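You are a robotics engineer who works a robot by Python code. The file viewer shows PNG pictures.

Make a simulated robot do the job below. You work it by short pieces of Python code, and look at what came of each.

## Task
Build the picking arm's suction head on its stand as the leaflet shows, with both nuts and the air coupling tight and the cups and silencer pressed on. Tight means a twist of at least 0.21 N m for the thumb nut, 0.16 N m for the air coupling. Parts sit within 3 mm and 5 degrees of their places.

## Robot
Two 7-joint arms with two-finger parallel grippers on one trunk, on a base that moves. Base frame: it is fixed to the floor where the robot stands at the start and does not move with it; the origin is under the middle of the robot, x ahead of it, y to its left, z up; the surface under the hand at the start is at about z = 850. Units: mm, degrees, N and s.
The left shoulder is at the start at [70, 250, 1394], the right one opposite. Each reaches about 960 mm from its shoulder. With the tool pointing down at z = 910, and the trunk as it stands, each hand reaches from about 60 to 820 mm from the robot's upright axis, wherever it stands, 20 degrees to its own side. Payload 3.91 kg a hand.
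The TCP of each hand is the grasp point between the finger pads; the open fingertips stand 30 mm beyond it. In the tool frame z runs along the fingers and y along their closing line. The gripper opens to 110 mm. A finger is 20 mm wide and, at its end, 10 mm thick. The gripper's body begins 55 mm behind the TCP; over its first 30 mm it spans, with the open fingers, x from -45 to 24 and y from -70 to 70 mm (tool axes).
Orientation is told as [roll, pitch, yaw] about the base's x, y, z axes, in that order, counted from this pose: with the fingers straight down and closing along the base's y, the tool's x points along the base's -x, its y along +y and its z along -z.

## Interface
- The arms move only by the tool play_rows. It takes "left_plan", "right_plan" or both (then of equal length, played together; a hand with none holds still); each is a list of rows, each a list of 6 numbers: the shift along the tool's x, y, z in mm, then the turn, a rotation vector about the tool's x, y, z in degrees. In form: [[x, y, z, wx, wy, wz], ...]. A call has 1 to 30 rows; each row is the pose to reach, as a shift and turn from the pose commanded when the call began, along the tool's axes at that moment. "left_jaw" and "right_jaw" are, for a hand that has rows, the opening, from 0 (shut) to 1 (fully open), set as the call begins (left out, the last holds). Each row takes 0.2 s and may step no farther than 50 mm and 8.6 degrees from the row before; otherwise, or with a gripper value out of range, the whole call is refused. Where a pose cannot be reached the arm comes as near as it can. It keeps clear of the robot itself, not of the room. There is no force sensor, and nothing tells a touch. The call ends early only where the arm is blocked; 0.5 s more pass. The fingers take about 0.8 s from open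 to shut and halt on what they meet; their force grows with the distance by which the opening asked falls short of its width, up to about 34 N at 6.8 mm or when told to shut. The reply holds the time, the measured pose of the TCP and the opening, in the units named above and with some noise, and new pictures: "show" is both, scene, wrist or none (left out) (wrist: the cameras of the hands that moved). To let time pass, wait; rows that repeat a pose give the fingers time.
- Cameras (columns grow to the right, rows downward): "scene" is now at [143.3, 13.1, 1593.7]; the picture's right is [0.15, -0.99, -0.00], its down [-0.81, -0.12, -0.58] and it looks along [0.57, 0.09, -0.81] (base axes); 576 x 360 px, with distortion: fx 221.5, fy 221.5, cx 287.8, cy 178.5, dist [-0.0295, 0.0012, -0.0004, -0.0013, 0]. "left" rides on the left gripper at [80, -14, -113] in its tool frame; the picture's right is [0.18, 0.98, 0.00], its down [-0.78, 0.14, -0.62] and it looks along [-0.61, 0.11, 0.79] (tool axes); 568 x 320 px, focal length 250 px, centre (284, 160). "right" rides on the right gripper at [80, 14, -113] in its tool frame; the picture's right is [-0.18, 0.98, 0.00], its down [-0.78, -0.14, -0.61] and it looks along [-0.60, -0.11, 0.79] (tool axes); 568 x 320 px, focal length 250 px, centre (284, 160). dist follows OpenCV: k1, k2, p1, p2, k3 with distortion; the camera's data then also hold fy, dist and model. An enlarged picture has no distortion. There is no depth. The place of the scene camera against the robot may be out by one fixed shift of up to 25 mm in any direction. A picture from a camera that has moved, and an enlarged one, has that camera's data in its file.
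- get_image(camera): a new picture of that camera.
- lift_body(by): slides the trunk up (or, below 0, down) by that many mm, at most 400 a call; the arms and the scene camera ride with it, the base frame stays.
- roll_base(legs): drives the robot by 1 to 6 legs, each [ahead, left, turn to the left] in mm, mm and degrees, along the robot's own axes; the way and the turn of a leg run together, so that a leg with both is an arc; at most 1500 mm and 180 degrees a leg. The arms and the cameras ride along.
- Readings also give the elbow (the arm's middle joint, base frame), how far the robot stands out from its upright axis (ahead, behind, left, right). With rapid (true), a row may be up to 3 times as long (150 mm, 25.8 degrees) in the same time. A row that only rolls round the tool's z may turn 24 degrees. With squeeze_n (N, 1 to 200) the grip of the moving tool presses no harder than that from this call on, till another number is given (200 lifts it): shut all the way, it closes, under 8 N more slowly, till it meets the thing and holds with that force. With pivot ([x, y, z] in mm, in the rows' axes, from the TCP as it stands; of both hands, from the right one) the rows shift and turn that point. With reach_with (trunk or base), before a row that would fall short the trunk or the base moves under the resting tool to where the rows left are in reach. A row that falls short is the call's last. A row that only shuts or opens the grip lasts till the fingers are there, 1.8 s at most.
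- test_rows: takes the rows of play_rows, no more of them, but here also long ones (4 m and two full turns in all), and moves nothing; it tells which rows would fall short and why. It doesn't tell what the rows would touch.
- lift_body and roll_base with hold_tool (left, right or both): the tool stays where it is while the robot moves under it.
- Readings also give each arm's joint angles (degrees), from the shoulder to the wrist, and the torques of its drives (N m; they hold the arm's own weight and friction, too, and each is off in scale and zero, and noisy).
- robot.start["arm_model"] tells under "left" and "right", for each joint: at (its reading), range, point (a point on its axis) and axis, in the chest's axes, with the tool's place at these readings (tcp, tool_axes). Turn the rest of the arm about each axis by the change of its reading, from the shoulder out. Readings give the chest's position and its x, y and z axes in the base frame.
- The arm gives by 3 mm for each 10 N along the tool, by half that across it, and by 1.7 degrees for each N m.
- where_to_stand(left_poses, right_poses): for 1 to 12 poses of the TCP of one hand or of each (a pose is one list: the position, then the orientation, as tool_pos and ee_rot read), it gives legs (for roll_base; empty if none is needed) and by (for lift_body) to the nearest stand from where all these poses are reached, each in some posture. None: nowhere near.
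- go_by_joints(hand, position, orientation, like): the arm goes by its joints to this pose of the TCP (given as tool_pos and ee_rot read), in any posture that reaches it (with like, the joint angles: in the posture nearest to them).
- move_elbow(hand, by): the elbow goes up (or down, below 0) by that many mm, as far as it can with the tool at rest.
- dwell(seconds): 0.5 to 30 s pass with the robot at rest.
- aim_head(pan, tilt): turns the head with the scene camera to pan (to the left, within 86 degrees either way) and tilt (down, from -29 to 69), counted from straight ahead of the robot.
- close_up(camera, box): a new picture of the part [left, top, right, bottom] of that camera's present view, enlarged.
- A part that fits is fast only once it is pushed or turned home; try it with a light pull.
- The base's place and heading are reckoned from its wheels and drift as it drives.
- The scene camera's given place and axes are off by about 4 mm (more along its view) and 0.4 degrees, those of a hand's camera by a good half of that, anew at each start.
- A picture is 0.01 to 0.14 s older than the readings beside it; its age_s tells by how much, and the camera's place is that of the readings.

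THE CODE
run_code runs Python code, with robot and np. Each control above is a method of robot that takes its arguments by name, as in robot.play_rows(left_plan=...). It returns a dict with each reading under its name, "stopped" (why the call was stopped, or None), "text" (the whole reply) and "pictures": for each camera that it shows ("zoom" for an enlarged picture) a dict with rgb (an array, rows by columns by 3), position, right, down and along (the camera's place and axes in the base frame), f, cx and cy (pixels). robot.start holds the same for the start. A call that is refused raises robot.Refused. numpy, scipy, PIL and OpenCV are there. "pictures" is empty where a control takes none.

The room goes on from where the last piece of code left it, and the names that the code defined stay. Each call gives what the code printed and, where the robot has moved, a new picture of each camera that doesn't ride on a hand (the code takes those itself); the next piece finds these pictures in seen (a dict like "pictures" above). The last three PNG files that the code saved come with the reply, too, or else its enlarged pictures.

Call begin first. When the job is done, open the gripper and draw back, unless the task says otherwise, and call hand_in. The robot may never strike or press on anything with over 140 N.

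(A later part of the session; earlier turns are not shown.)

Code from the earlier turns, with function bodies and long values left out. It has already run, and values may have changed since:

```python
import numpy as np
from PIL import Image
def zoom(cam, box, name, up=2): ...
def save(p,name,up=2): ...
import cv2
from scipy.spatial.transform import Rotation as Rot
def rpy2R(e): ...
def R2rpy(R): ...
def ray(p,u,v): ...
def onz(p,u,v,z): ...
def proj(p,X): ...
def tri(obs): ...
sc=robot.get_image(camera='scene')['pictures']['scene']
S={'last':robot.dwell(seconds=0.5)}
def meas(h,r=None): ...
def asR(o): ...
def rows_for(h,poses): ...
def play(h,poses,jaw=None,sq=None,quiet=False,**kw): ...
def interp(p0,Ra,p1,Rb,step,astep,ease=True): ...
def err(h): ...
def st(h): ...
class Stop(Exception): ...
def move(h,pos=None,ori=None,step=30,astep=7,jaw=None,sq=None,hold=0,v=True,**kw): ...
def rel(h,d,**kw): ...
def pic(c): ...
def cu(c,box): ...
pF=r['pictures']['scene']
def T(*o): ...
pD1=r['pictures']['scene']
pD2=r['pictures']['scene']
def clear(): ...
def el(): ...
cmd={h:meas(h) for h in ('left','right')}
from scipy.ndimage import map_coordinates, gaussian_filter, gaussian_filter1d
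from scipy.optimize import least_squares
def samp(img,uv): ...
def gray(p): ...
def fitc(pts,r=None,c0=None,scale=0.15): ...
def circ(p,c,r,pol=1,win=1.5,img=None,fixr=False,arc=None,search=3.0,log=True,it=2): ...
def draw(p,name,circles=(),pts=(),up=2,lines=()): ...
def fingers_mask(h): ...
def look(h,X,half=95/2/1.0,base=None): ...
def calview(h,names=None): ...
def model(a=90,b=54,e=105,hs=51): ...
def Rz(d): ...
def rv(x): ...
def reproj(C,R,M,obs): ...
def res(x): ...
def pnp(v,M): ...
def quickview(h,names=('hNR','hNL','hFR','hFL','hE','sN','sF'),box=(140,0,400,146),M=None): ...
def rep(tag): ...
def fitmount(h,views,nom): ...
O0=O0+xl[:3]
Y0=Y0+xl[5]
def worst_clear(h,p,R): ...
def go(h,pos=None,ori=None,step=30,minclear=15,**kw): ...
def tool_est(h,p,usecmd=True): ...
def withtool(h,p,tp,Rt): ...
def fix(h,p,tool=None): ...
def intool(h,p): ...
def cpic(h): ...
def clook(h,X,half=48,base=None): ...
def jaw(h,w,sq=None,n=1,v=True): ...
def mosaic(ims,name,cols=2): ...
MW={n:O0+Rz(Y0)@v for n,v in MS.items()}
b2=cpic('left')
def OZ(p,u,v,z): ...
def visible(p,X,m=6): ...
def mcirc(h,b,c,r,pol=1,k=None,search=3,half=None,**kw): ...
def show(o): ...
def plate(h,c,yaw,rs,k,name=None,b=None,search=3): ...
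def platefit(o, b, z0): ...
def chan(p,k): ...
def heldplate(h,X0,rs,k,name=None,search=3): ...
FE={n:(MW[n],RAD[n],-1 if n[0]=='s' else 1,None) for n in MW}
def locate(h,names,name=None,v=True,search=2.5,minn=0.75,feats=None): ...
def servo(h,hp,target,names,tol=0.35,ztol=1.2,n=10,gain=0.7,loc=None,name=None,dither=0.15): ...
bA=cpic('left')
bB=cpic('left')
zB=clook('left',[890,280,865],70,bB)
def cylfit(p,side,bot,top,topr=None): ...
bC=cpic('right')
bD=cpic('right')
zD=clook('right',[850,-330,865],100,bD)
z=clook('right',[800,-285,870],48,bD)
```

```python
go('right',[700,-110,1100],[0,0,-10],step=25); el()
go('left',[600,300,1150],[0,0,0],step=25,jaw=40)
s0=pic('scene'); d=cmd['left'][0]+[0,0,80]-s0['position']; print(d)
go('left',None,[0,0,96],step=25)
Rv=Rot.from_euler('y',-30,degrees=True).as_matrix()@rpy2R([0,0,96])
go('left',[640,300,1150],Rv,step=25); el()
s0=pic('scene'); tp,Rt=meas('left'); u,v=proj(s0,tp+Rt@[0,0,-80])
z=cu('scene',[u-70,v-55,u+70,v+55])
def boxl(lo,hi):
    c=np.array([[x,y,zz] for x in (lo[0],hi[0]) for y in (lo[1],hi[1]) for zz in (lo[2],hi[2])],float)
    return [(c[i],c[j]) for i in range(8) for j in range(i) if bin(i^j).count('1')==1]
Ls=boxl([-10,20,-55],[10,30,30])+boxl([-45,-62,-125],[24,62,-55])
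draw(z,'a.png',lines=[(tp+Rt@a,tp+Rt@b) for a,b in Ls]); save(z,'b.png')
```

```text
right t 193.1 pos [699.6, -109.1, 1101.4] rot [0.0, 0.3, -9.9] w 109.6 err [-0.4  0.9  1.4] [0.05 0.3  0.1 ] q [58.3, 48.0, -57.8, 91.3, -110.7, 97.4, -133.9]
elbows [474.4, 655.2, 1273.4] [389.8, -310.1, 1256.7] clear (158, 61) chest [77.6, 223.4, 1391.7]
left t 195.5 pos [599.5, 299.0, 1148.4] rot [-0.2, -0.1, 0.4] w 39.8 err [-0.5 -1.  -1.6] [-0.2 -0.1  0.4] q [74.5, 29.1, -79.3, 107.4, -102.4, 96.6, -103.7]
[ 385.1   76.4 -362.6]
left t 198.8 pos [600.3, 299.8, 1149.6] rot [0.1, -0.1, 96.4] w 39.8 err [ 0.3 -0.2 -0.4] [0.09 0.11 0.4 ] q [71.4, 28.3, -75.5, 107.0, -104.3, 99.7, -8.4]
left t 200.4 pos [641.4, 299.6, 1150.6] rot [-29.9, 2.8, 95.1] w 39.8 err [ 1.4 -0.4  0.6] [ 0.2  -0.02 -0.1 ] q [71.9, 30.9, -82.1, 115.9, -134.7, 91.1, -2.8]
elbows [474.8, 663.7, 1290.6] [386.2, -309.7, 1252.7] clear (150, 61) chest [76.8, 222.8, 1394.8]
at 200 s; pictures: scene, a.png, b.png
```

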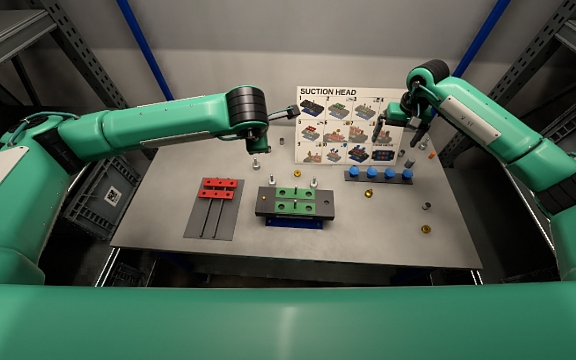

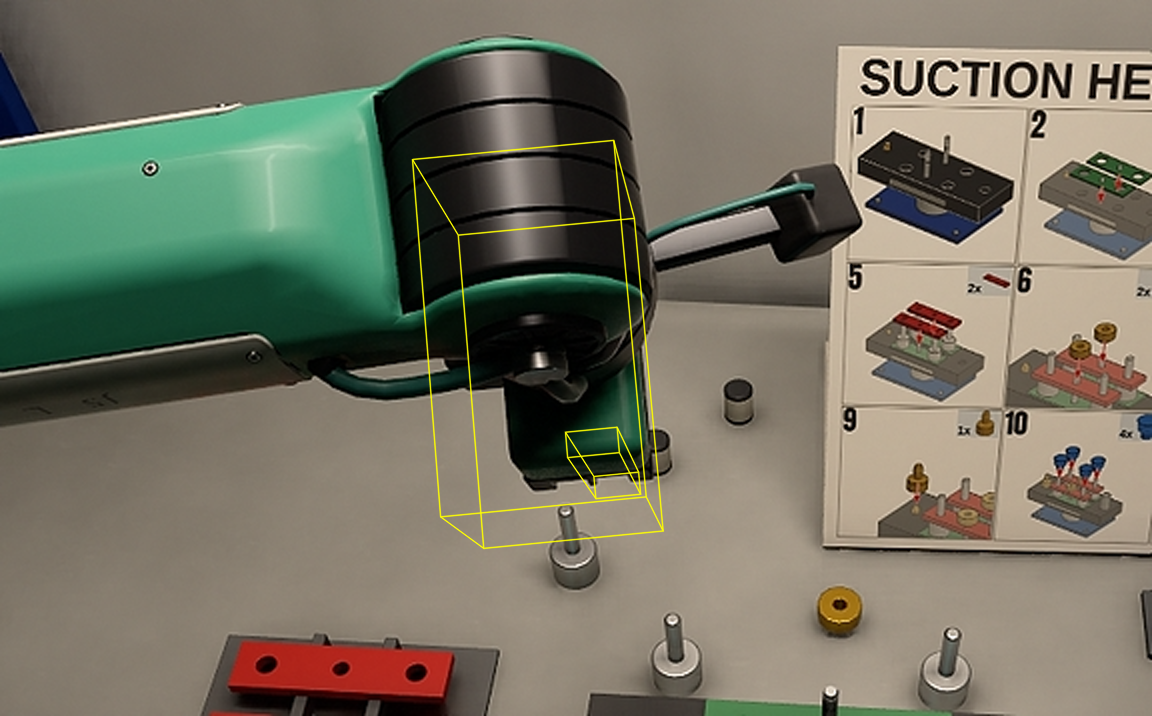

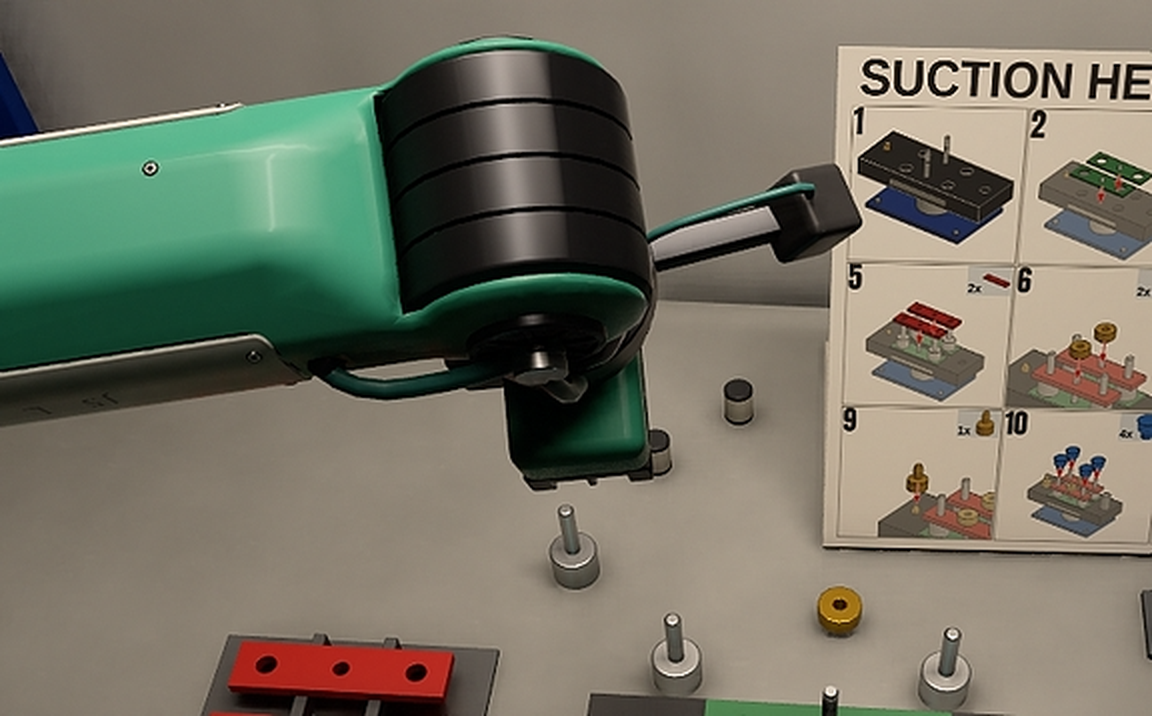

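```python
def boxpts(lo,hi,s=5):
    ax=[np.linspace(a,b,max(2,int(np.ceil((b-a)/s))+1)) for a,b in zip(lo,hi)]
    G=np.stack(np.meshgrid(*ax,indexing='ij'),-1).reshape(-1,3)
    m=((G==np.array(lo))|(G==np.array(hi))).any(1); return G[m]
def grip_pts(h,w):
    P={}
    f=[]
    for sg in (1,-1):
        a=np.r_[boxpts([-10,w/2,5],[10,w/2+10,30],3),boxpts([-11,w/2,-55],[11,w/2+16,5])]; a[:,1]*=sg; f.append(a)
    P['finger']=np.concatenate(f)
    P['body']=np.r_[boxpts([-26,-max(62,w/2+18),-85],[26,max(62,w/2+18),-55]),boxpts([-26,-62,-125],[26,62,-85]),boxpts([-45,-35,-125],[-26,35,-55])]
    th=np.radians(np.arange(0,360,10.)); P['wrist']=np.concatenate([np.c_[r*np.cos(th),r*np.sin(th),np.full(36,z)] for z,r in ((-125,48),(-140,50),(-155,58),(-170,64),(-190,66),(-210,64),(-230,50))])
    cy=-14 if h=='left' else 14
    P['cam']=boxpts([62,cy-24,-142],[110,cy+24,-97])
    return P
OBJ=dict(fil4=(860.2,305,10,877.7),fil1=(907.1,250,10,877.7),fil3=(839,-271,10,877.7),fil2=(580.4,-285.5,10,877.7),
 stem1=(770,352.6,15,911),stem2=(690,284,15,911),stem3=(678,121.5,15,911),stem4=(882,-381,15,911),sil=(778,-282,14,896),orange=(826,-398,8,886),
 nut1=(739,182,16,865),nut2=(492,-260,16,865),coup=(638,-87,15,890),cup1=(727,-37,20,887),cup2=(721,-108,20,887),cup3=(715,-178,20,887),cup4=(709,-248,20,887),
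 post=(976,-399,22,2000),upright=(890,-535,55,2500),studN=(*MW['sN'][:2],4,978.4),studF=(*MW['sF'][:2],4,978.4),nip=(576.1,303.4,5,939))
def dbox(Q,lo,hi):
    d=np.maximum(np.array(lo)-Q,Q-np.array(hi)); return np.linalg.norm(np.maximum(d,0),axis=1)+np.minimum(d.max(1),0)
def dists(W,skip=()):
    D={}
    for n,(x,y,r,zt) in OBJ.items():
        if n in skip: continue
        a=np.hypot(W[:,0]-x,W[:,1]-y)-r; b=W[:,2]-zt
        D[n]=(np.hypot(np.maximum(a,0),np.maximum(b,0))+np.minimum(np.maximum(a,b),0)).min()
    Q=(W-[781.8,-15.4,850])@Rz(-1.8)  # leaflet tent as a solid wedge
    s,c=np.sin(np.radians(29)),np.cos(np.radians(29))
    a=np.maximum(np.maximum(-(Q[:,0]*c-Q[:,2]*s),Q[:,2]-275),Q[:,0]-195); b=np.abs(Q[:,1])-211
    D['leaflet']=(np.hypot(np.maximum(a,0),np.maximum(b,0))+np.minimum(np.maximum(a,b),0)).min()
    if 'stand' not in skip: D['stand']=dbox((W-O0)@Rz(Y0),[-52,-132,-80],[52,132,3]).min()
    if 'table' not in skip: D['table']=W[:,2].min()-850
    if 'tray' not in skip: D['tray']=dbox(W,[605,410,850],[715,560,875]).min()
    return D
def coll(h,p,R,w,skip=(),k=3):
    out=[]
    for part,P in grip_pts(h,w).items():
        for n,d in dists(np.array(p)+P@R.T,skip).items(): out.append((round(float(d),1),part,n))
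    return sorted(out)[:k]
def tcp_for(X,R,a=22): return np.array(X,float)-R@[0,0,a]
def evalg(h,n,zc,yaw,pitch,w=40,a=22):
    R=rpy2R([0,pitch,yaw]); p=tcp_for([OBJ[n][0],OBJ[n][1],zc],R,a)
    cs=sorted(sum((coll(h,p+[0,0,dz],R,w,skip=(n,'table')) for dz in (0,20,45)),[]))
    seen_=[];o=[]
    for c in cs:
        if c[1:] not in seen_: seen_.append(c[1:]); o.append(c)
    print(n,yaw,pitch,o[:3],'elbow,reach',np.round(worst_clear(h,p,R)))
go('left',[620,330,1100],[0,0,0],step=25)
evalg('left','fil4',868,-15,-25); evalg('left','fil4',868,-15,-30)
for yw,pt in ((-20,-45),(-30,-40),(-40,-35),(-40,-45),(-50,-40),(-30,-50)): evalg('left','fil1',868,yw,pt,w=34)
for yw,pt in ((20,-35),(30,-35),(30,-40),(40,-35),(20,-45),(10,-45)): evalg('right','fil3',868,yw,pt,w=34)
for yw,pt in ((-25,-35),(-20,-45),(-35,-40)): evalg('right','stem4',893,yw,pt,w=30)
for yw,pt in ((-25,-30),(-25,-40)): evalg('right','orange',875,yw,pt,w=34)
```

```text
left t 203.9 pos [621.1, 330.8, 1099.2] rot [-0.1, 0.2, -0.1] w 39.8 err [ 1.1  0.8 -0.8] [-0.1  0.2 -0.1] q [79.3, 32.7, -91.9, 103.8, -100.6, 84.6, -108.5]
fil4 -15 -25 [(22.4, 'cam', 'stem2'), (32.4, 'body', 'stem1'), (32.9, 'cam', 'stem1')] elbow,reach [301. 731.]
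fil4 -15 -30 [(12.7, 'cam', 'stem2'), (25.8, 'body', 'stem1'), (26.0, 'cam', 'stem1')] elbow,reach [285. 720.]
fil1 -20 -45 [(7.3, 'cam', 'stem2'), (10.6, 'body', 'leaflet'), (19.8, 'finger', 'fil4')] elbow,reach [350. 751.]
fil1 -30 -40 [(-4.7, 'cam', 'stem1'), (17.5, 'body', 'leaflet'), (27.4, 'finger', 'fil4')] elbow,reach [363. 760.]
fil1 -40 -35 [(-4.5, 'cam', 'stem1'), (23.6, 'body', 'leaflet'), (29.1, 'finger', 'leaflet')] elbow,reach [421. 774.]
fil1 -40 -45 [(-13.4, 'cam', 'stem1'), (25.8, 'finger', 'fil4'), (26.4, 'body', 'fil4')] elbow,reach [360. 764.]
fil1 -50 -40 [(-13.8, 'cam', 'stem1'), (30.7, 'finger', 'leaflet'), (32.6, 'body', 'fil4')] elbow,reach [407. 780.]
fil1 -30 -50 [(-4.7, 'cam', 'stem1'), (19.0, 'finger', 'fil4'), (19.9, 'body', 'fil4')] elbow,reach [336. 751.]
fil3 20 -35 [(12.3, 'finger', 'leaflet'), (12.4, 'finger', 'sil'), (17.7, 'body', 'leaflet')] elbow,reach [102. 739.]
fil3 30 -35 [(9.4, 'finger', 'sil'), (13.0, 'finger', 'leaflet'), (20.2, 'body', 'sil')] elbow,reach [120. 753.]
fil3 30 -40 [(5.4, 'finger', 'sil'), (13.0, 'finger', 'leaflet'), (14.3, 'body', 'sil')] elbow,reach [113. 752.]
fil3 40 -35 [(5.7, 'finger', 'sil'), (14.0, 'finger', 'leaflet'), (20.2, 'body', 'sil')] elbow,reach [171. 770.]
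fil3 20 -45 [(3.9, 'finger', 'sil'), (8.1, 'body', 'sil'), (12.9, 'finger', 'leaflet')] elbow,reach [ 89. 734.]
fil3 10 -45 [(4.8, 'cam', 'cup4'), (8.1, 'body', 'sil'), (9.0, 'finger', 'sil')] elbow,reach [ 80. 719.]
stem4 -25 -35 [(23.3, 'finger', 'orange'), (32.8, 'cam', 'sil'), (53.7, 'cam', 'cup4')] elbow,reach [201. 772.]
stem4 -20 -45 [(19.4, 'cam', 'sil'), (21.7, 'finger', 'orange'), (34.0, 'cam', 'cup4')] elbow,reach [132. 758.]
stem4 -35 -40 [(18.1, 'cam', 'sil'), (19.5, 'finger', 'orange'), (43.1, 'body', 'leaflet')] elbow,reach [171. 765.]
orange -25 -30 [(18.2, 'finger', 'stem4'), (41.1, 'body', 'sil'), (47.3, 'cam', 'cup4')] elbow,reach [106. 751.]
orange -25 -40 [(18.1, 'finger', 'stem4'), (28.2, 'body', 'sil'), (30.5, 'cam', 'cup4')] elbow,reach [ 82. 735.]
at 204 s; pictures: scene
```

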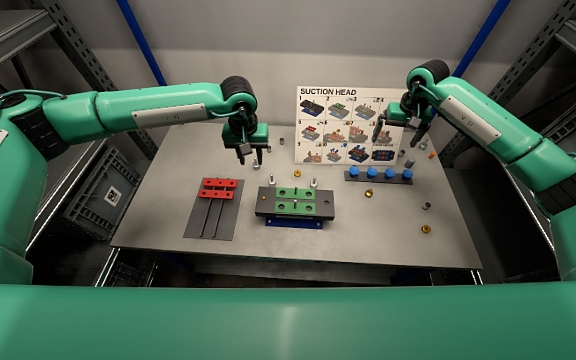

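```python
def safe(h,pos=None,ori=None,w=None,skip=(),margin=8,**kw):
    p0,Ra=cmd[h]; p1=p0 if pos is None else np.array(pos,float); Rb=Ra if ori is None else asR(ori)
    w=max(w or 0,kw.get('jaw') or 0,S['last'][h+'_width'])
    c=min(coll(h,p,R,w,skip,1)[0] for p,R in interp(p0,Ra,p1,Rb,12,4))
    if c[0]<margin: raise Stop(f'path too close {c}')
    kw.setdefault('v',False)
    r=go(h,p1,Rb,**kw); print(h,'at',r[h+'_tool_pos'],r[h+'_ee_rot'],'w',r[h+'_width'],'room',c,'elb',clear(),'q67',r[h+'_joint angles'][5:]); return r
PART=dict(fil=dict(H=27.7,rt=8.6,pol=0,k=None))
def seetop(h,c,r,pol,k=None,name=None,search=4,b=None,**kw):
    b=b or cpic(h); o,z=mcirc(h,b,c,r,pol,k,search=search,**kw)
    if name: mosaic([draw(z,None,[(o['c'],o['r'])] if o else [],up=1),b['rgb']],name)
    print('  top',show(o),'tool',b['tool'][0]); return o,b
R=rpy2R([0,-25,-15]); P=tcp_for([860.2,305,868],R)
safe('left',P+[-20,0,110],R,jaw=40); safe('left',P+[0,0,40],step=15)
o,b=seetop('left',[860.2,305,877.7],8.6,-1,name='a.png')
```

```text
left at [832.2, 307.1, 997.1] [0.1, -24.5, -14.9] w 39.8 room (74.7, 'finger', 'stem1') elb (226, 61) q67 [54.8, -137.4]
left at [850.0, 308.4, 928.7] [-0.1, -24.8, -14.7] w 39.8 room (21.6, 'finger', 'fil4') elb (262, 61) q67 [47.2, -143.8]
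  top [860.71 305.15 877.7 ] r 8.26 rms 0.05 n 1.00 tool [850.47 308.04 928.83]
at 207 s; pictures: scene, a.png
```

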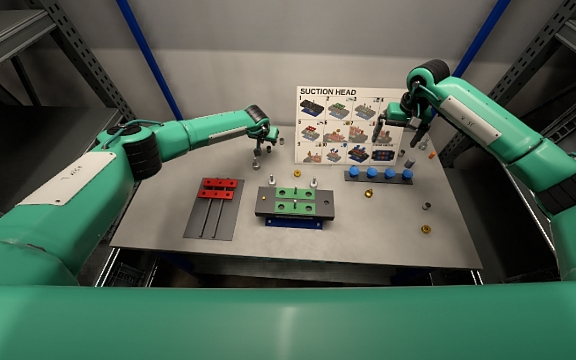

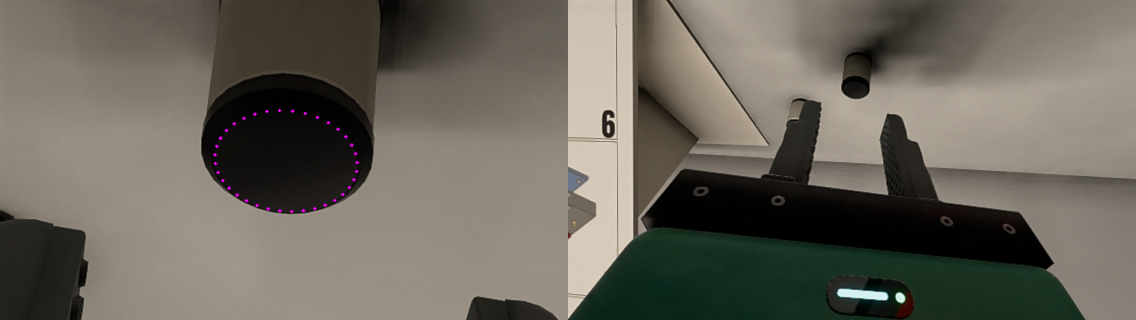

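```python
P=tcp_for([860.7,305.15,868],R); off=cmd['left'][0]-b['tool'][0]
safe('left',P+off*0.5,step=8,skip=('fil4','table'))
o,b=seetop('left',[860.7,305.15,877.7],8.3,-1)
jaw('left',0,sq=15); zg=cpic('left')['tool'][0][2]; zc=cmd['left'][0][2]
rel('left',[0,0,30],step=8)
b=cpic('left'); save(clook('left',o['c']+[0,0,22],70,b),'a.png',1)
```

```text
left at [852.4, 306.6, 888.2] [-0.1, -24.8, -14.7] w 39.8 room (22.2, 'cam', 'stem2') elb (286, 61) q67 [43.2, -147.5]
  top [861.07 304.67 877.7 ] r 8.25 rms 0.10 n 0.92 tool [852.47 306.81 888.17]
left t 210.9 pos [852.5, 306.8, 888.4] rot [0.1, -24.8, -14.9] w 19.0 err [ 0.41 -0.44  0.91] [0.14 0.17 0.14] q [64.3, 9.6, -95.5, 44.8, -116.6, 43.3, -147.3]
left t 212.3 pos [852.5, 306.8, 917.2] rot [0.1, -24.8, -14.9] w 19.0 err [ 0.41 -0.44 -0.29] [0.14 0.17 0.14] q [66.8, 12.0, -95.6, 50.4, -117.2, 46.2, -144.6]
at 212 s; pictures: scene, a.png
```

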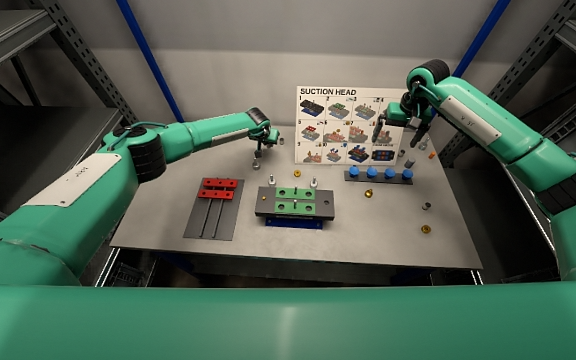

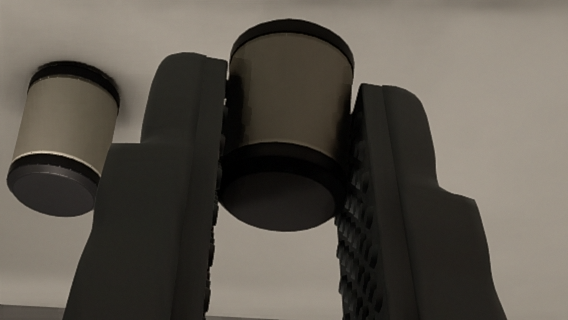

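```python
def setdown(h,xy,zg,name,w=40,a=22,lift=45,yaw=None):
    R=cmd[h][1]
    if yaw is not None: R=Rz(yaw-R2rpy(R)[2])@R
    P=tcp_for([*xy,0],R,a); P[2]=zg
    safe(h,np.r_[P[:2],cmd[h][0][2]],R,step=25,skip=(name,))
    safe(h,P+[0,0,6],step=15,skip=(name,'table'))
    z=cpic(h)['tool'][0][2]
    rel(h,[0,0,zg-z-0.9],step=2,v=False); print('  down',cpic(h)['tool'][0][2]-zg)
    jaw(h,w,v=False); OBJ[name]=(xy[0],xy[1],*OBJ[name][2:])
    safe(h,cmd[h][0]+[0,0,lift],step=12,skip=(name,'table'))
safe('left',cmd['left'][0]+[0,0,70],step=15,skip=('fil4',))
setdown('left',(755,450),zg,'fil4')
R=rpy2R([0,0,-3.65]); P=tcp_for([755,450,877.7-13],R,30)
safe('left',P+[0,0,40],R)
o,b=seetop('left',[755,450,877.7],8.3,-1,name='a.png')
```

```text
left at [851.6, 308.2, 986.5] [0.1, -24.8, -14.9] w 19.0 room (47.7, 'finger', 'table') elb (241, 62) q67 [52.4, -141.3]
left at [746.6, 453.5, 986.4] [0.0, -24.8, -14.9] w 19.0 room (46.6, 'finger', 'stem1') elb (90, 60) q67 [51.1, -134.6]
left at [745.7, 452.8, 893.1] [0.0, -24.9, -14.9] w 19.0 room (19.6, 'finger', 'tray') elb (115, 60) q67 [43.0, -134.1]
  down -0.08383802774369542
left at [744.6, 451.6, 932.6] [0.0, -24.8, -14.9] w 40.1 room (20.8, 'finger', 'tray') elb (102, 60) q67 [46.7, -134.1]
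left at [755.1, 449.1, 934.1] [-0.2, -0.1, -3.4] w 40.1 room (26.5, 'finger', 'fil4') elb (158, 60) q67 [67.8, -143.5]
  top [753.41 450.29 877.7 ] r 8.23 rms 0.06 n 0.92 tool [754.92 449.56 934.37]
at 222 s; pictures: scene, a.png
```

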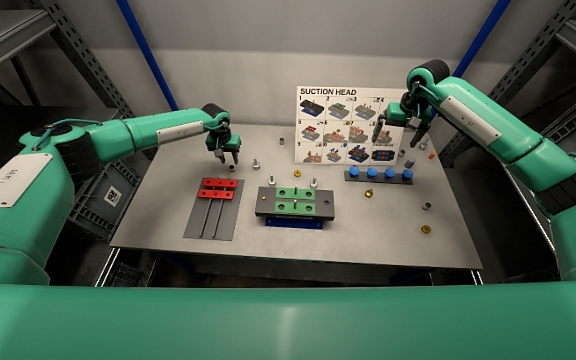

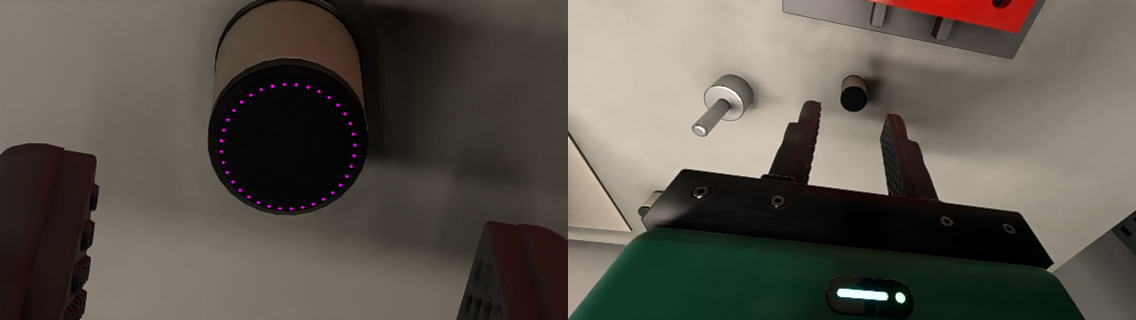

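```python
def rev_pts(model,c,up,C):
    """edge points, outward probe points and polarity for a solid of revolution with base centre c"""
    up=up/np.linalg.norm(up); v=C-c; e1=v-up*(v@up); D=np.linalg.norm(e1); e1/=D; e2=np.cross(up,e1)
    P=[];T_=[];pol=[];gid=[]
    for g,m in enumerate(model):
        if m[0]=='arc':   # angles from the side facing the camera
            _,r,hh,a0,a1,pl=m[:6]; th=np.radians(np.arange(a0,a1+.1,6.)); U=np.outer(np.cos(th),e1)+np.outer(np.sin(th),e2)
            P.append(c+up*hh+r*U); T_.append(np.cross(up,U)); n=len(th)
        else:
            _,r,h0,h1,sg,pl=m[:6]; a=np.arccos(r/D)*sg; U=np.cos(a)*e1+np.sin(a)*e2; hs=np.arange(h0,h1+.01,1.0)
            P.append(c+np.outer(hs,up)+r*U); T_.append(np.tile(-up*sg,(len(hs),1))*-1); n=len(hs)
        pol+=[pl]*n; gid+=[g]*n
    return np.concatenate(P),np.concatenate(T_),np.array(pol),np.array(gid)
def revfit(p,model,c0,up=(0,0,1),sz=0.5,stilt=0.01,wins=(1.6,0.7,0.4),k=None,v=True,sxy=5):
    g=chan(p,k) if k else np.log(gray(p)+10); g=gaussian_filter(g,0.8); H,W=g.shape
    c0=np.array(c0,float); up0=np.array(up,float); x=np.zeros(5); C=p['position']
    a=np.cross(up0,[0,1,0]); a/=np.linalg.norm(a); b_=np.cross(up0,a)
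    def pose(x): return c0+x[:3], up0+np.radians(x[3])*a+np.radians(x[4])*b_
    sc_=p['f']/np.linalg.norm(c0-C)
    for w in wins:
        P,Tn,pol,gid=rev_pts(model,*pose(x),C); uv=proj(p,P); t=proj(p,P+0.01*Tn)-uv; t/=np.linalg.norm(t,axis=1)[:,None]; nr=np.c_[-t[:,1],t[:,0]]
        c_,u_=pose(x); ctr=proj(p,c_+np.outer((P-c_)@u_,u_)); nr*=np.sign(((uv-ctr)*nr).sum(1))[:,None]
        ss=np.arange(-w*sc_,w*sc_,0.25); Q=uv[:,None]+nr[:,None]*ss[None,:,None]
        d=gaussian_filter1d(samp(g,Q),2,axis=1,order=1,mode='nearest'); d=np.where(pol[:,None]==0,np.abs(d),d*pol[:,None]); j=d.argmax(1)
        ok=(j>0)&(j<len(ss)-1)&(Q[...,0].min(1)>1)&(Q[...,0].max(1)<W-1)&(Q[...,1].min(1)>1)&(Q[...,1].max(1)<H-1)
        E=uv+nr*ss[j][:,None]
        def res(x):
            P2=rev_pts(model,*pose(x),C)[0]; e=((proj(p,P2)-E)*nr).sum(1)/sc_
            return np.r_[e[ok]/0.1,x[:2]/sxy,x[2]/sz*3,x[3:]/stilt*3]
        def loss(z):
            r=np.vstack([np.log1p(z),1/(1+z),-1/(1+z)**2]); r[0,-5:]=z[-5:]; r[1,-5:]=1; r[2,-5:]=0; return r
        s=least_squares(res,x,loss=loss); x=s.x
    e=np.full(len(ok),np.nan); e[ok]=s.fun[:-5]*0.1
    c,u=pose(x); u=u/np.linalg.norm(u)
    inl=np.abs(np.nan_to_num(e,nan=9))<0.2
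    info=[(round(float(np.nanmedian(e[gid==i])),2) if ok[gid==i].any() else None,round(float(inl[gid==i].mean()),1)) for i in range(len(model))]
    if v: print('  fit',c,'tilt',x[3:],'inl',inl.mean().round(2),info)
    return dict(c=c,up=u,inl=inl.mean(),P=rev_pts(model,c,u,C)[0],tilt=x[3:])
def drawp(p,P,up=1):
    im=cv2.resize(p['rgb'],None,fx=up,fy=up,interpolation=cv2.INTER_CUBIC)
    for u,v in proj(p,P)*up-0.5: cv2.circle(im,(int(round(u*8)),int(round(v*8))),8,(255,0,255),-1,cv2.LINE_AA,3)
    return im
MFIL=[('arc',8.25,27.7,-180,174,-1),('arc',10,24.2,-60,60,1),('arc',10,3.5,-60,60,-1),('arc',10,26.2,100,260,1),('sil',10,5,22,1,0),('sil',10,5,22,-1,0)]
z=clook('left',[753.4,450.3,866],48,b)
f=revfit(z,MFIL,[753.4,450.3,850]); Image.fromarray(drawp(z,f['P'],2)).save('a.png')
```

```text
fit [753.62 450.31 849.47] tilt [ 0. -0.] inl 0.79 [(0.01, 0.9), (-0.05, 1.0), (0.24, 0.1), (0.05, 1.0), (0.19, 0.7), (0.1, 0.8)]
at 222 s; pictures: a.png
```

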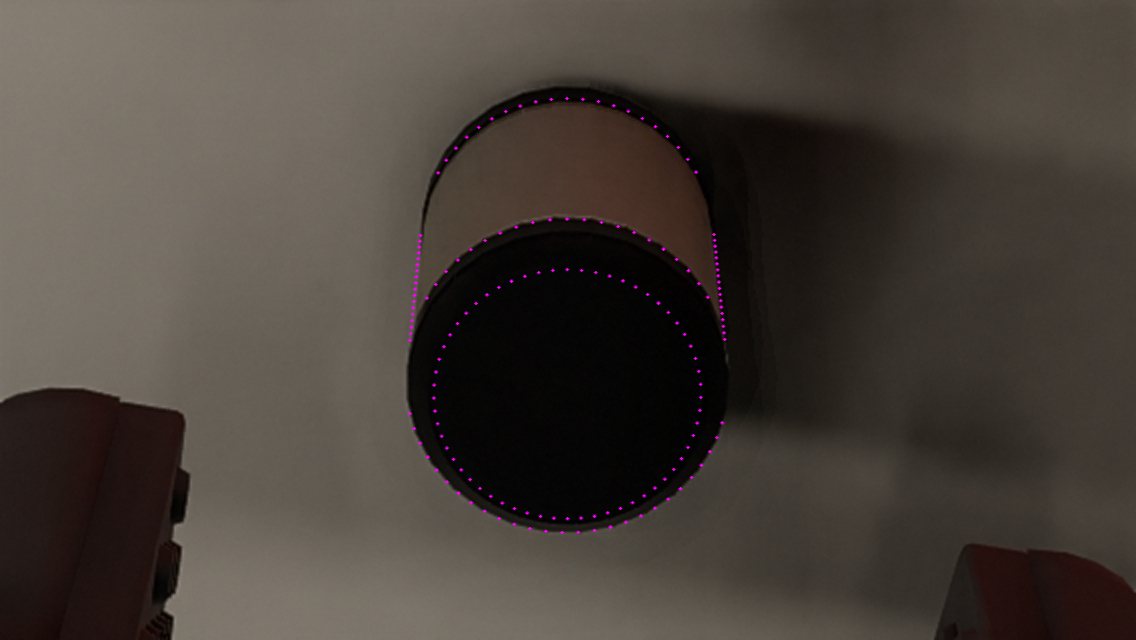

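```python
MFIL[2]=('arc',10,4.1,-60,60,-1)
def seepart(h,model,c,H,name=None,half=None,k=None,b=None,**kw):
    b=b or cpic(h); c=np.array(c,float); mid=c+[0,0,H/2]; d=np.linalg.norm(mid-b['position'])
    z=clook(h,mid,half or max(48,(H*0.35+17)*250/d*568/320),b); f=revfit(z,model,c,k=k,**kw); f['b']=b; f['im']=drawp(z,f['P'])
    if name: mosaic([f['im'],b['rgb']],name)
    return f
def heldpart(h,model,c,H,name=None,k=None,up=(0,0,-1),sz=0.6,stilt=1.0,half=None,**kw):
    b=intool(h,pic(h)); c=np.array(c,float); mid=c+np.array(up)*H/2; d=np.linalg.norm(mid-b['position'])
    z=clook(h,mid,half or max(48,(H*0.35+17)*250/d*568/320),b); f=revfit(z,model,c,up=up,sz=sz,stilt=stilt,k=k,**kw); f['im']=drawp(z,f['P'])
    if name: mosaic([f['im'],b['rgb']],name)
    return f
def graspv(h,name,model,c,H,ztip,w,sq=20,k=None,z0=850,lift=30,heldmodel=None,tolx=1.0):
    """vertical grasp: fingertips go to ztip above the part's base"""
    c=np.array([c[0],c[1],z0],float)
    f=seepart(h,model,c,H,k=k,wins=(3,1.2,0.6,0.4)); assert f['inl']>0.5; c=f['c']; OBJ[name]=(c[0],c[1],*OBJ[name][2:])
    tp,Rt=f['b']['tool']; d=c+[0,0,ztip+30]-tp
    safe(h,cmd[h][0]+d,step=8,skip=(name,'table'),margin=3)
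    for i in range(3):
        f=seepart(h,model,np.r_[c[:2],z0],H,k=k); tp,Rt=f['b']['tool']; d=f['c']+[0,0,ztip+30]-tp; dt=Rt.T@d
        print('  offset in tool',dt)
        if abs(dt[0])<tolx and abs(dt[1])<0.8 and abs(dt[2])<1.3 or i==2: break
        rel(h,d*0.8,step=4,v=False)
    hp=Rt.T@(f['c']-tp); ww=jaw(h,0,sq=sq,v=False); print('  width',ww)
    rel(h,[0,0,lift],step=8,v=False)
    hp[1]=0
    g=heldpart(h,heldmodel or model,hp,H,k=k); mosaic([f['im'],g['im']],'a.png')
    print('  before',hp,'held',g['c'],g['up']); return g
MFILH=[('arc',8.25,27.7,-180,174,-1),('arc',10,24.2,-54,54,1),('arc',10,4.1,-54,54,-1),('arc',10,26.2,130,230,1)]
g=graspv('left','fil4',MFIL,(753.6,450.3),27.7,14.7,40,heldmodel=MFILH)
```

```text
fit [753.7  450.34 849.25] tilt [ 0. -0.] inl 0.88 [(0.05, 0.8), (-0.01, 1.0), (0.08, 1.0), (0.05, 1.0), (0.18, 0.7), (0.13, 0.8)]
left at [753.5, 451.1, 895.1] [-0.1, 0.0, -3.4] w 40.1 room (26.9, 'finger', 'tray') elb (174, 60) q67 [64.5, -145.7]
  fit [754.1  450.09 849.73] tilt [ 0. -0.] inl 0.87 [(-0.01, 0.8), (-0.05, 1.0), (0.03, 1.0), (0.05, 0.8), (0.08, 0.8), (0.09, 0.8)]
  offset in tool [-0.69 -0.8   0.08]
  fit [754.43 449.72 849.12] tilt [ 0. -0.] inl 0.87 [(0.04, 0.9), (-0.02, 1.0), (0.07, 1.0), (0.09, 0.6), (0.12, 0.8), (0.13, 0.9)]
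  offset in tool [ 0.7  -0.17 -0.22]
  width 18.6
  fit [ 0.24  0.03 44.57] tilt [ 0.16 -0.06] inl 0.82 [(0.02, 0.7), (-0.03, 0.9), (0.0, 1.0), (0.14, 0.8)]
  before [ 0.78  0.   44.48] held [ 0.24  0.03 44.57] [ 0.  0. -1.]
at 227 s; pictures: scene, a.png
```

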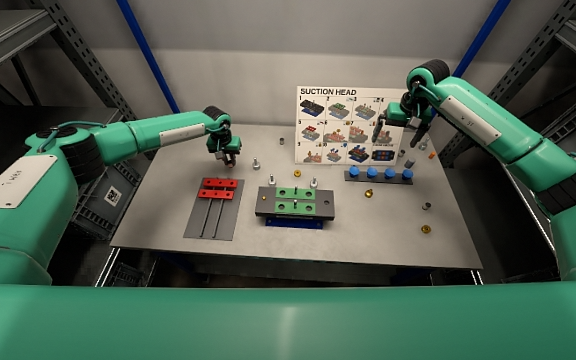

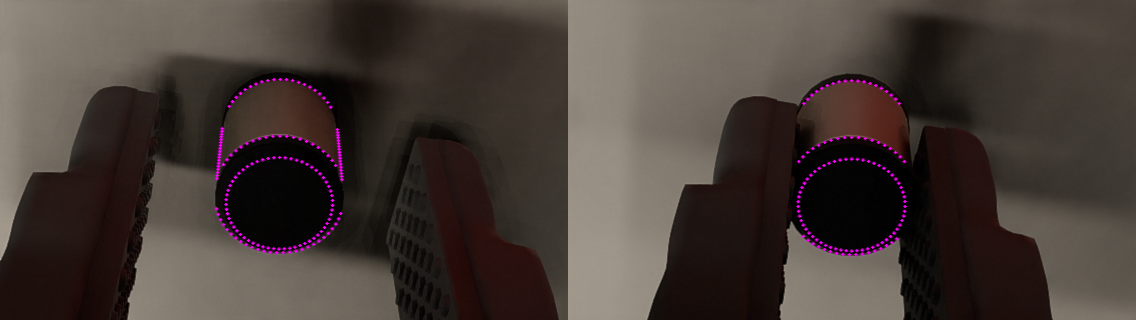

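```python
del OBJ['fil4']
hp=g['c']; R=rpy2R([0,0,-3.65])
tg=(MW['hFL']*0.6+FE['gFL'][0]*0.4); tg[2]=934
safe('left',np.r_[cmd['left'][0][:2],1030],R,step=20)
safe('left',np.r_[tg[:2],1030],step=30)
safe('left',tg+[0,0,8]-R@hp,step=15)
NM=['gNL','gNR','gFR','sN','sF']
locate('left',NM,'a.png')
servo('left',hp,tg,NM)
b=withtool('left',pic('left'),*S['loc']); z=clook('left',tg,60,b); draw(z,'b.png',[(FE['gFL'][0],10.75),(MW['hFL'],10.7)])
```

```text
left at [755.0, 449.3, 1030.0] [0.0, 0.2, -3.7] w 19.0 room (41.8, 'finger', 'tray') elb (135, 60) q67 [76.1, -140.5]
left at [600.6, 240.1, 1029.5] [0.0, 0.2, -3.7] w 19.0 room (30.7, 'finger', 'studF') elb (213, 60) q67 [79.5, -104.3]
left at [599.7, 243.1, 987.4] [0.0, 0.2, -3.7] w 19.0 room (16.1, 'finger', 'studF') elb (223, 60) q67 [76.2, -105.3]
  loc ['gNL', 'gFR', 'sN', 'sF'] tool [600.17 242.17 987.24] vs est [ 0.38 -0.62 -0.15  0.1   0.06  0.  ] maxres 1.1
  servo 10 first [-0.11 -0.18 -8.67] last [-0.34 -0.09  0.13] n 4
at 236 s; pictures: scene, a.png, b.png
```

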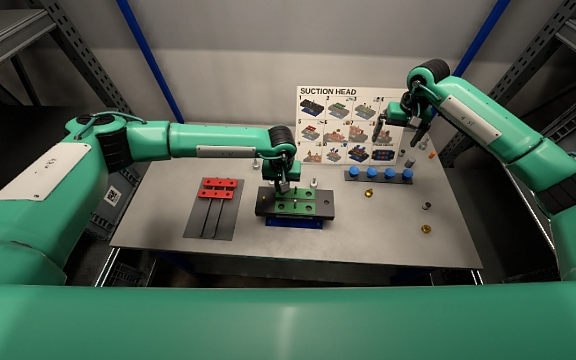

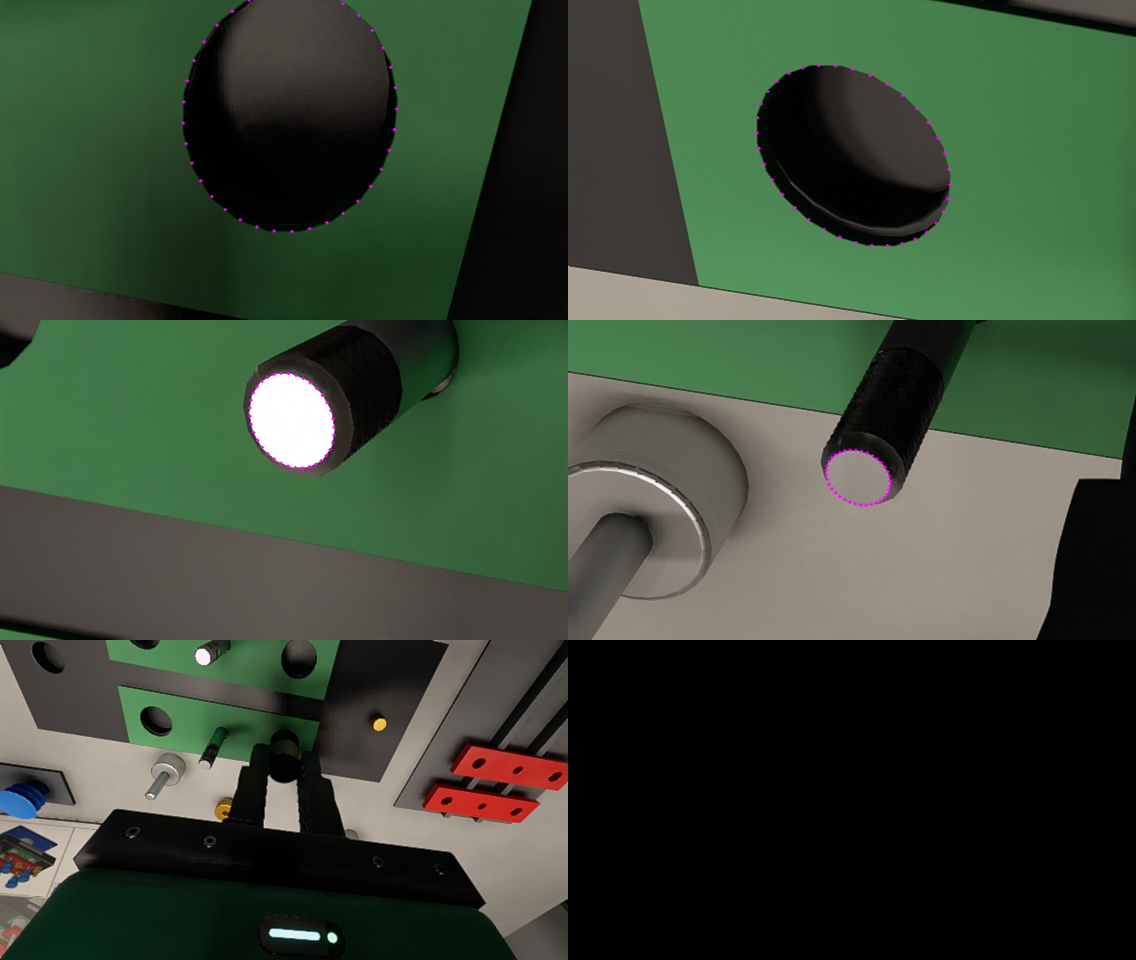

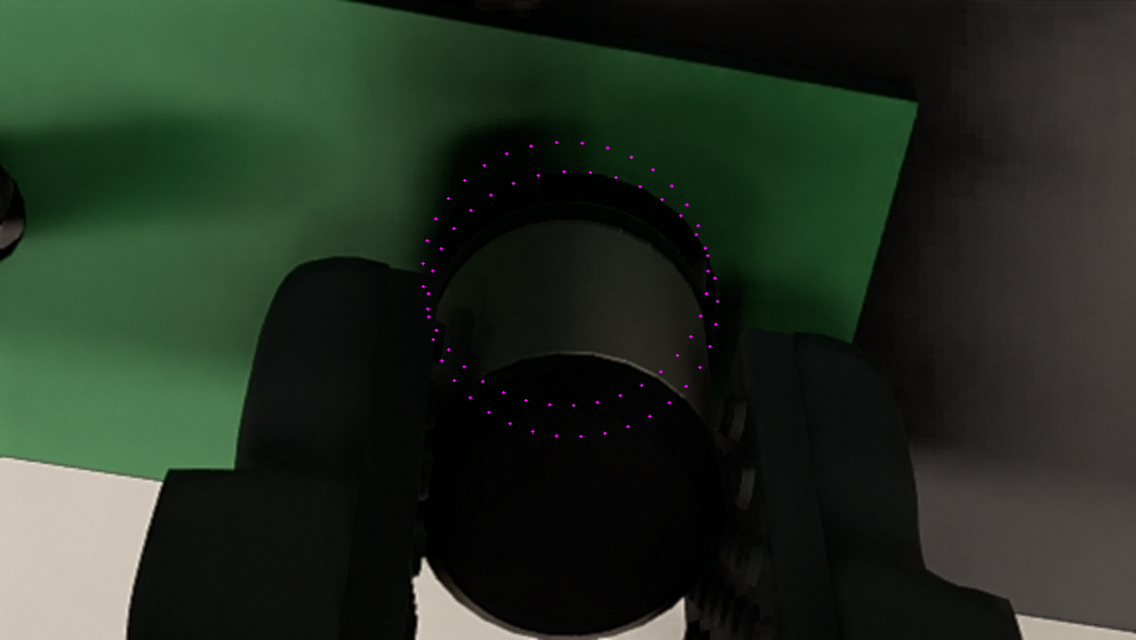

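```python
def lower(h,hp,tg,steps,names,corr=0.6,maxlag=3.0,step=2,feats=None):
    tp,Rt=locate(h,names,v=False,feats=feats); P=tp+Rt@hp; off=cmd[h][0][2]-tp[2]; e=np.array(tg[:2])-P[:2]
    for dz in steps:
        rel(h,[e[0]*corr,e[1]*corr,-dz],step=step,v=False)
        tp,Rt=locate(h,names,v=False,feats=feats); P=tp+Rt@hp; e=np.array(tg[:2])-P[:2]; lag=tp[2]+off-cmd[h][0][2]
        print(f'  base z {P[2]:.2f} xy err {e} lag {lag:.2f} n {S["nloc"]} w {S["last"][h+"_width"]} tq {S["last"][h+"_joint torques"]}')
        if lag>maxlag: print('  contact'); break
    return P,lag
NM=['gNL','sN','sF','hE']
P,lag=lower('left',hp,MW['hFL'],[4,4,3,2,2],NM,maxlag=1.8)
g2=heldpart('left',MFILH[:2],hp,27.7,'a.png')
```

```text
base z 930.29 xy err [ 0.01 -0.47] lag 0.36 n 4 w 19.0 tq [20.7, 1.75, 7.7, 1.94, -0.12, 0.02, 0.17]
  base z 925.91 xy err [-0.51  0.22] lag -0.02 n 4 w 19.0 tq [20.43, 1.5, 7.61, 1.48, -0.13, 0.02, 0.19]
  base z 923.30 xy err [-0.34  0.22] lag 0.37 n 4 w 19.0 tq [20.4, 1.44, 7.83, 1.53, -0.01, 0.02, 0.15]
  base z 921.61 xy err [-0.14  0.32] lag 0.68 n 4 w 19.0 tq [19.21, 1.01, 6.89, 2.33, 0.25, 0.26, 0.19]
  base z 918.85 xy err [-0.16  0.41] lag -0.08 n 4 w 19.0 tq [19.08, 0.79, 6.78, 2.41, 0.3, 0.23, 0.16]
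  fit [ 0.43  0.01 44.45] tilt [-0.08 -0.03] inl 0.87 [(0.02, 0.8), (-0.06, 1.0)]
at 239 s; pictures: scene, a.png
```

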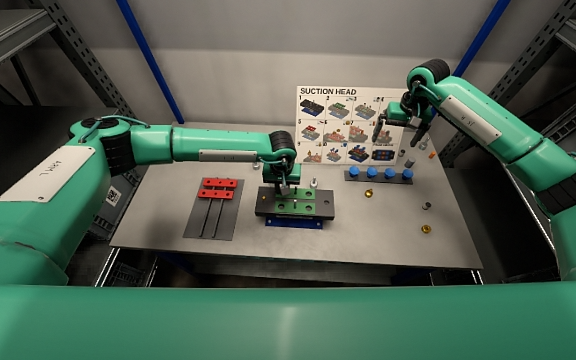

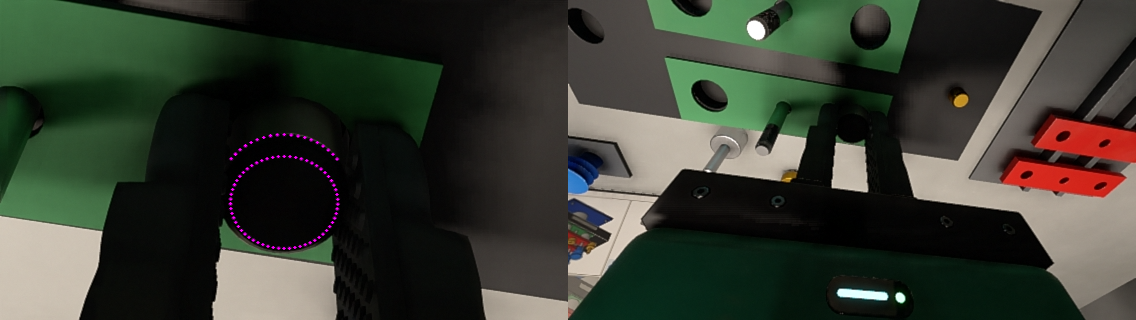

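```python
jaw('left',30,sq=15)
safe('left',cmd['left'][0]+[0,0,30],step=8,skip=('stand',))
tp,Rt=locate('left',['gNL','sN','sF','hE']); b1=withtool('left',pic('left'),tp,Rt)
o1,_=seetop('left',MW['hFL']+[0,0,18],8.25,-1,b=b1,name='a.png')
safe('left',[600,215,1040],step=12,jaw=60)
safe('left',[640,215,1040],[0,15,-3.65],step=12)
tp,Rt=locate('left',['gNL','sN','sF','hE']); b2=withtool('left',pic('left'),tp,Rt)
o2,_=seetop('left',MW['hFL']+[0,0,18],8.25,-1,b=b2,name='b.png')
print(tri([(b1,*proj(b1,o1['c'])),(b2,*proj(b2,o2['c']))]),MW['hFL'])
o,z=mcirc('left',b2,FE['gFR'][0],10.75,1,'green'); print(show(o),MW['hFR']); FE['gFR']=(o['c'],10.75,1,'green')
o,z=mcirc('left',b2,[576.1,303.4,939],4,-1,None); print(show(o)); draw(z,'c.png',[(o['c'],o['r'])],up=1)
```

```text
left t 239.7 pos [597.3, 241.8, 962.2] rot [-0.1, 0.1, -3.7] w 29.7 err [-1.8  -0.9  -0.95] [-0.03  0.13 -0.05] q [70.4, 18.6, -100.8, 92.3, -110.1, 74.3, -105.6]
left at [599.9, 241.6, 993.5] [-0.1, 0.1, -3.7] w 29.7 room (11.1, 'finger', 'studF') elb (221, 60) q67 [76.6, -104.9]
  loc ['gNL', 'sN', 'sF', 'hE'] tool [599.43 241.3  993.49] vs est [-0.06 -0.48 -0.    0.14  0.01  0.04] maxres 1.2
  top [599.19 241.72 946.  ] r 8.27 rms 0.07 n 0.86 tool [599.43 241.3  993.49]
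Traceback (most recent call last):
  File "code56", line 6, in <module>
    safe('left',[600,215,1040],step=12,jaw=60)
    ~~~~^^^^^^^^^^^^^^^^^^^^^^^^^^^^^^^^^^^^^^
  File "code49", line 6, in safe
    if c[0]<margin: raise Stop(f'path too close {c}')
                    ^^^^^^^^^^^^^^^^^^^^^^^^^^^^^^^^^
Stop: path too close (-2.9, 'finger', 'studF')
at 241 s; pictures: scene, a.png
```

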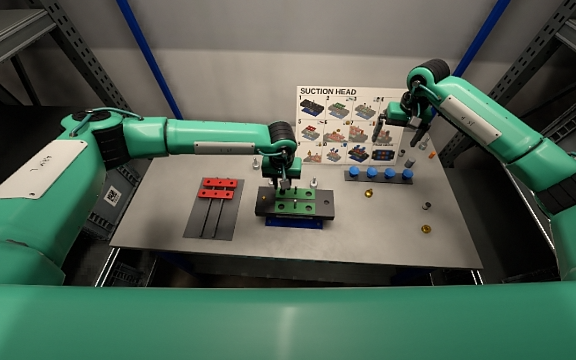

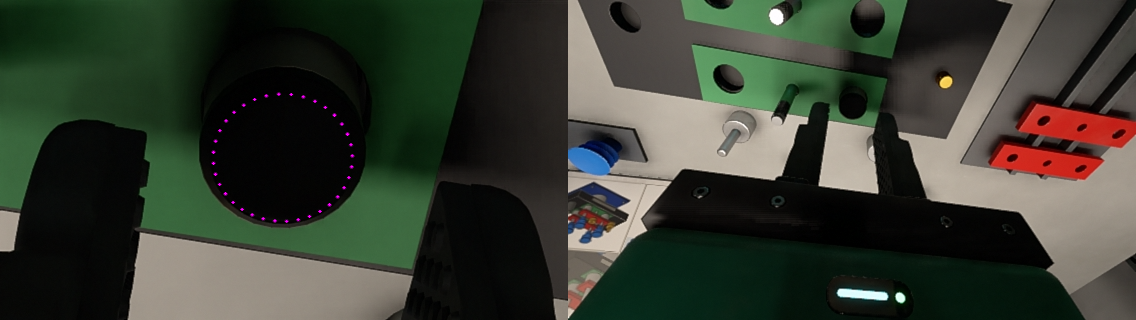

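```python
safe('left',np.r_[cmd['left'][0][:2],1040],step=12)
safe('left',[640,215,1045],[0,15,-3.65],step=15,jaw=60)
tp,Rt=locate('left',['gNL','sN','sF','hE']); b2=withtool('left',pic('left'),tp,Rt)
o2,_=seetop('left',MW['hFL']+[0,0,18],8.25,-1,b=b2,name='b.png')
print(tri([(b1,*proj(b1,o1['c'])),(b2,*proj(b2,o2['c']))]),MW['hFL'])
o,z=mcirc('left',b2,FE['gFR'][0],10.75,1,'green'); print(show(o),MW['hFR']); FE['gFR']=(o['c'],10.75,1,'green')
nipc=O0+Rz(Y0)@[0,105,11]
o,z=mcirc('left',b2,nipc,4.2,-1,None); print(show(o),nipc); draw(z,'c.png',[(o['c'],o['r'])],up=1)
OBJ['filFL']=(*MW['hFL'][:2],10,946)
```

```text
left at [598.4, 241.5, 1040.9] [-0.1, 0.1, -3.7] w 29.7 room (17.0, 'finger', 'studF') elb (213, 60) q67 [80.1, -103.9]
left at [641.5, 214.7, 1043.9] [0.0, 15.1, -3.7] w 59.6 room (32.8, 'finger', 'studF') elb (268, 60) q67 [87.7, -118.4]
  loc ['sF'] tool [ 640.22  215.17 1044.17] vs est [-0.59  0.35 -0.02  0.    0.01 -0.  ] maxres 0.1
  top [599.1  241.58 946.  ] r 8.25 rms 0.04 n 1.00 tool [ 640.22  215.17 1044.17]
[599.14 241.63 946.08] [599.24 241.85 928.  ]
[594.42 152.15 931.  ] r 10.79 rms 0.05 n 1.00 [593.52 152.03 928.  ]
[577.01 299.5  939.  ] r 4.59 rms 0.19 n 0.68 [576.11 303.45 939.  ]
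at 244 s; pictures: scene, b.png, c.png
```

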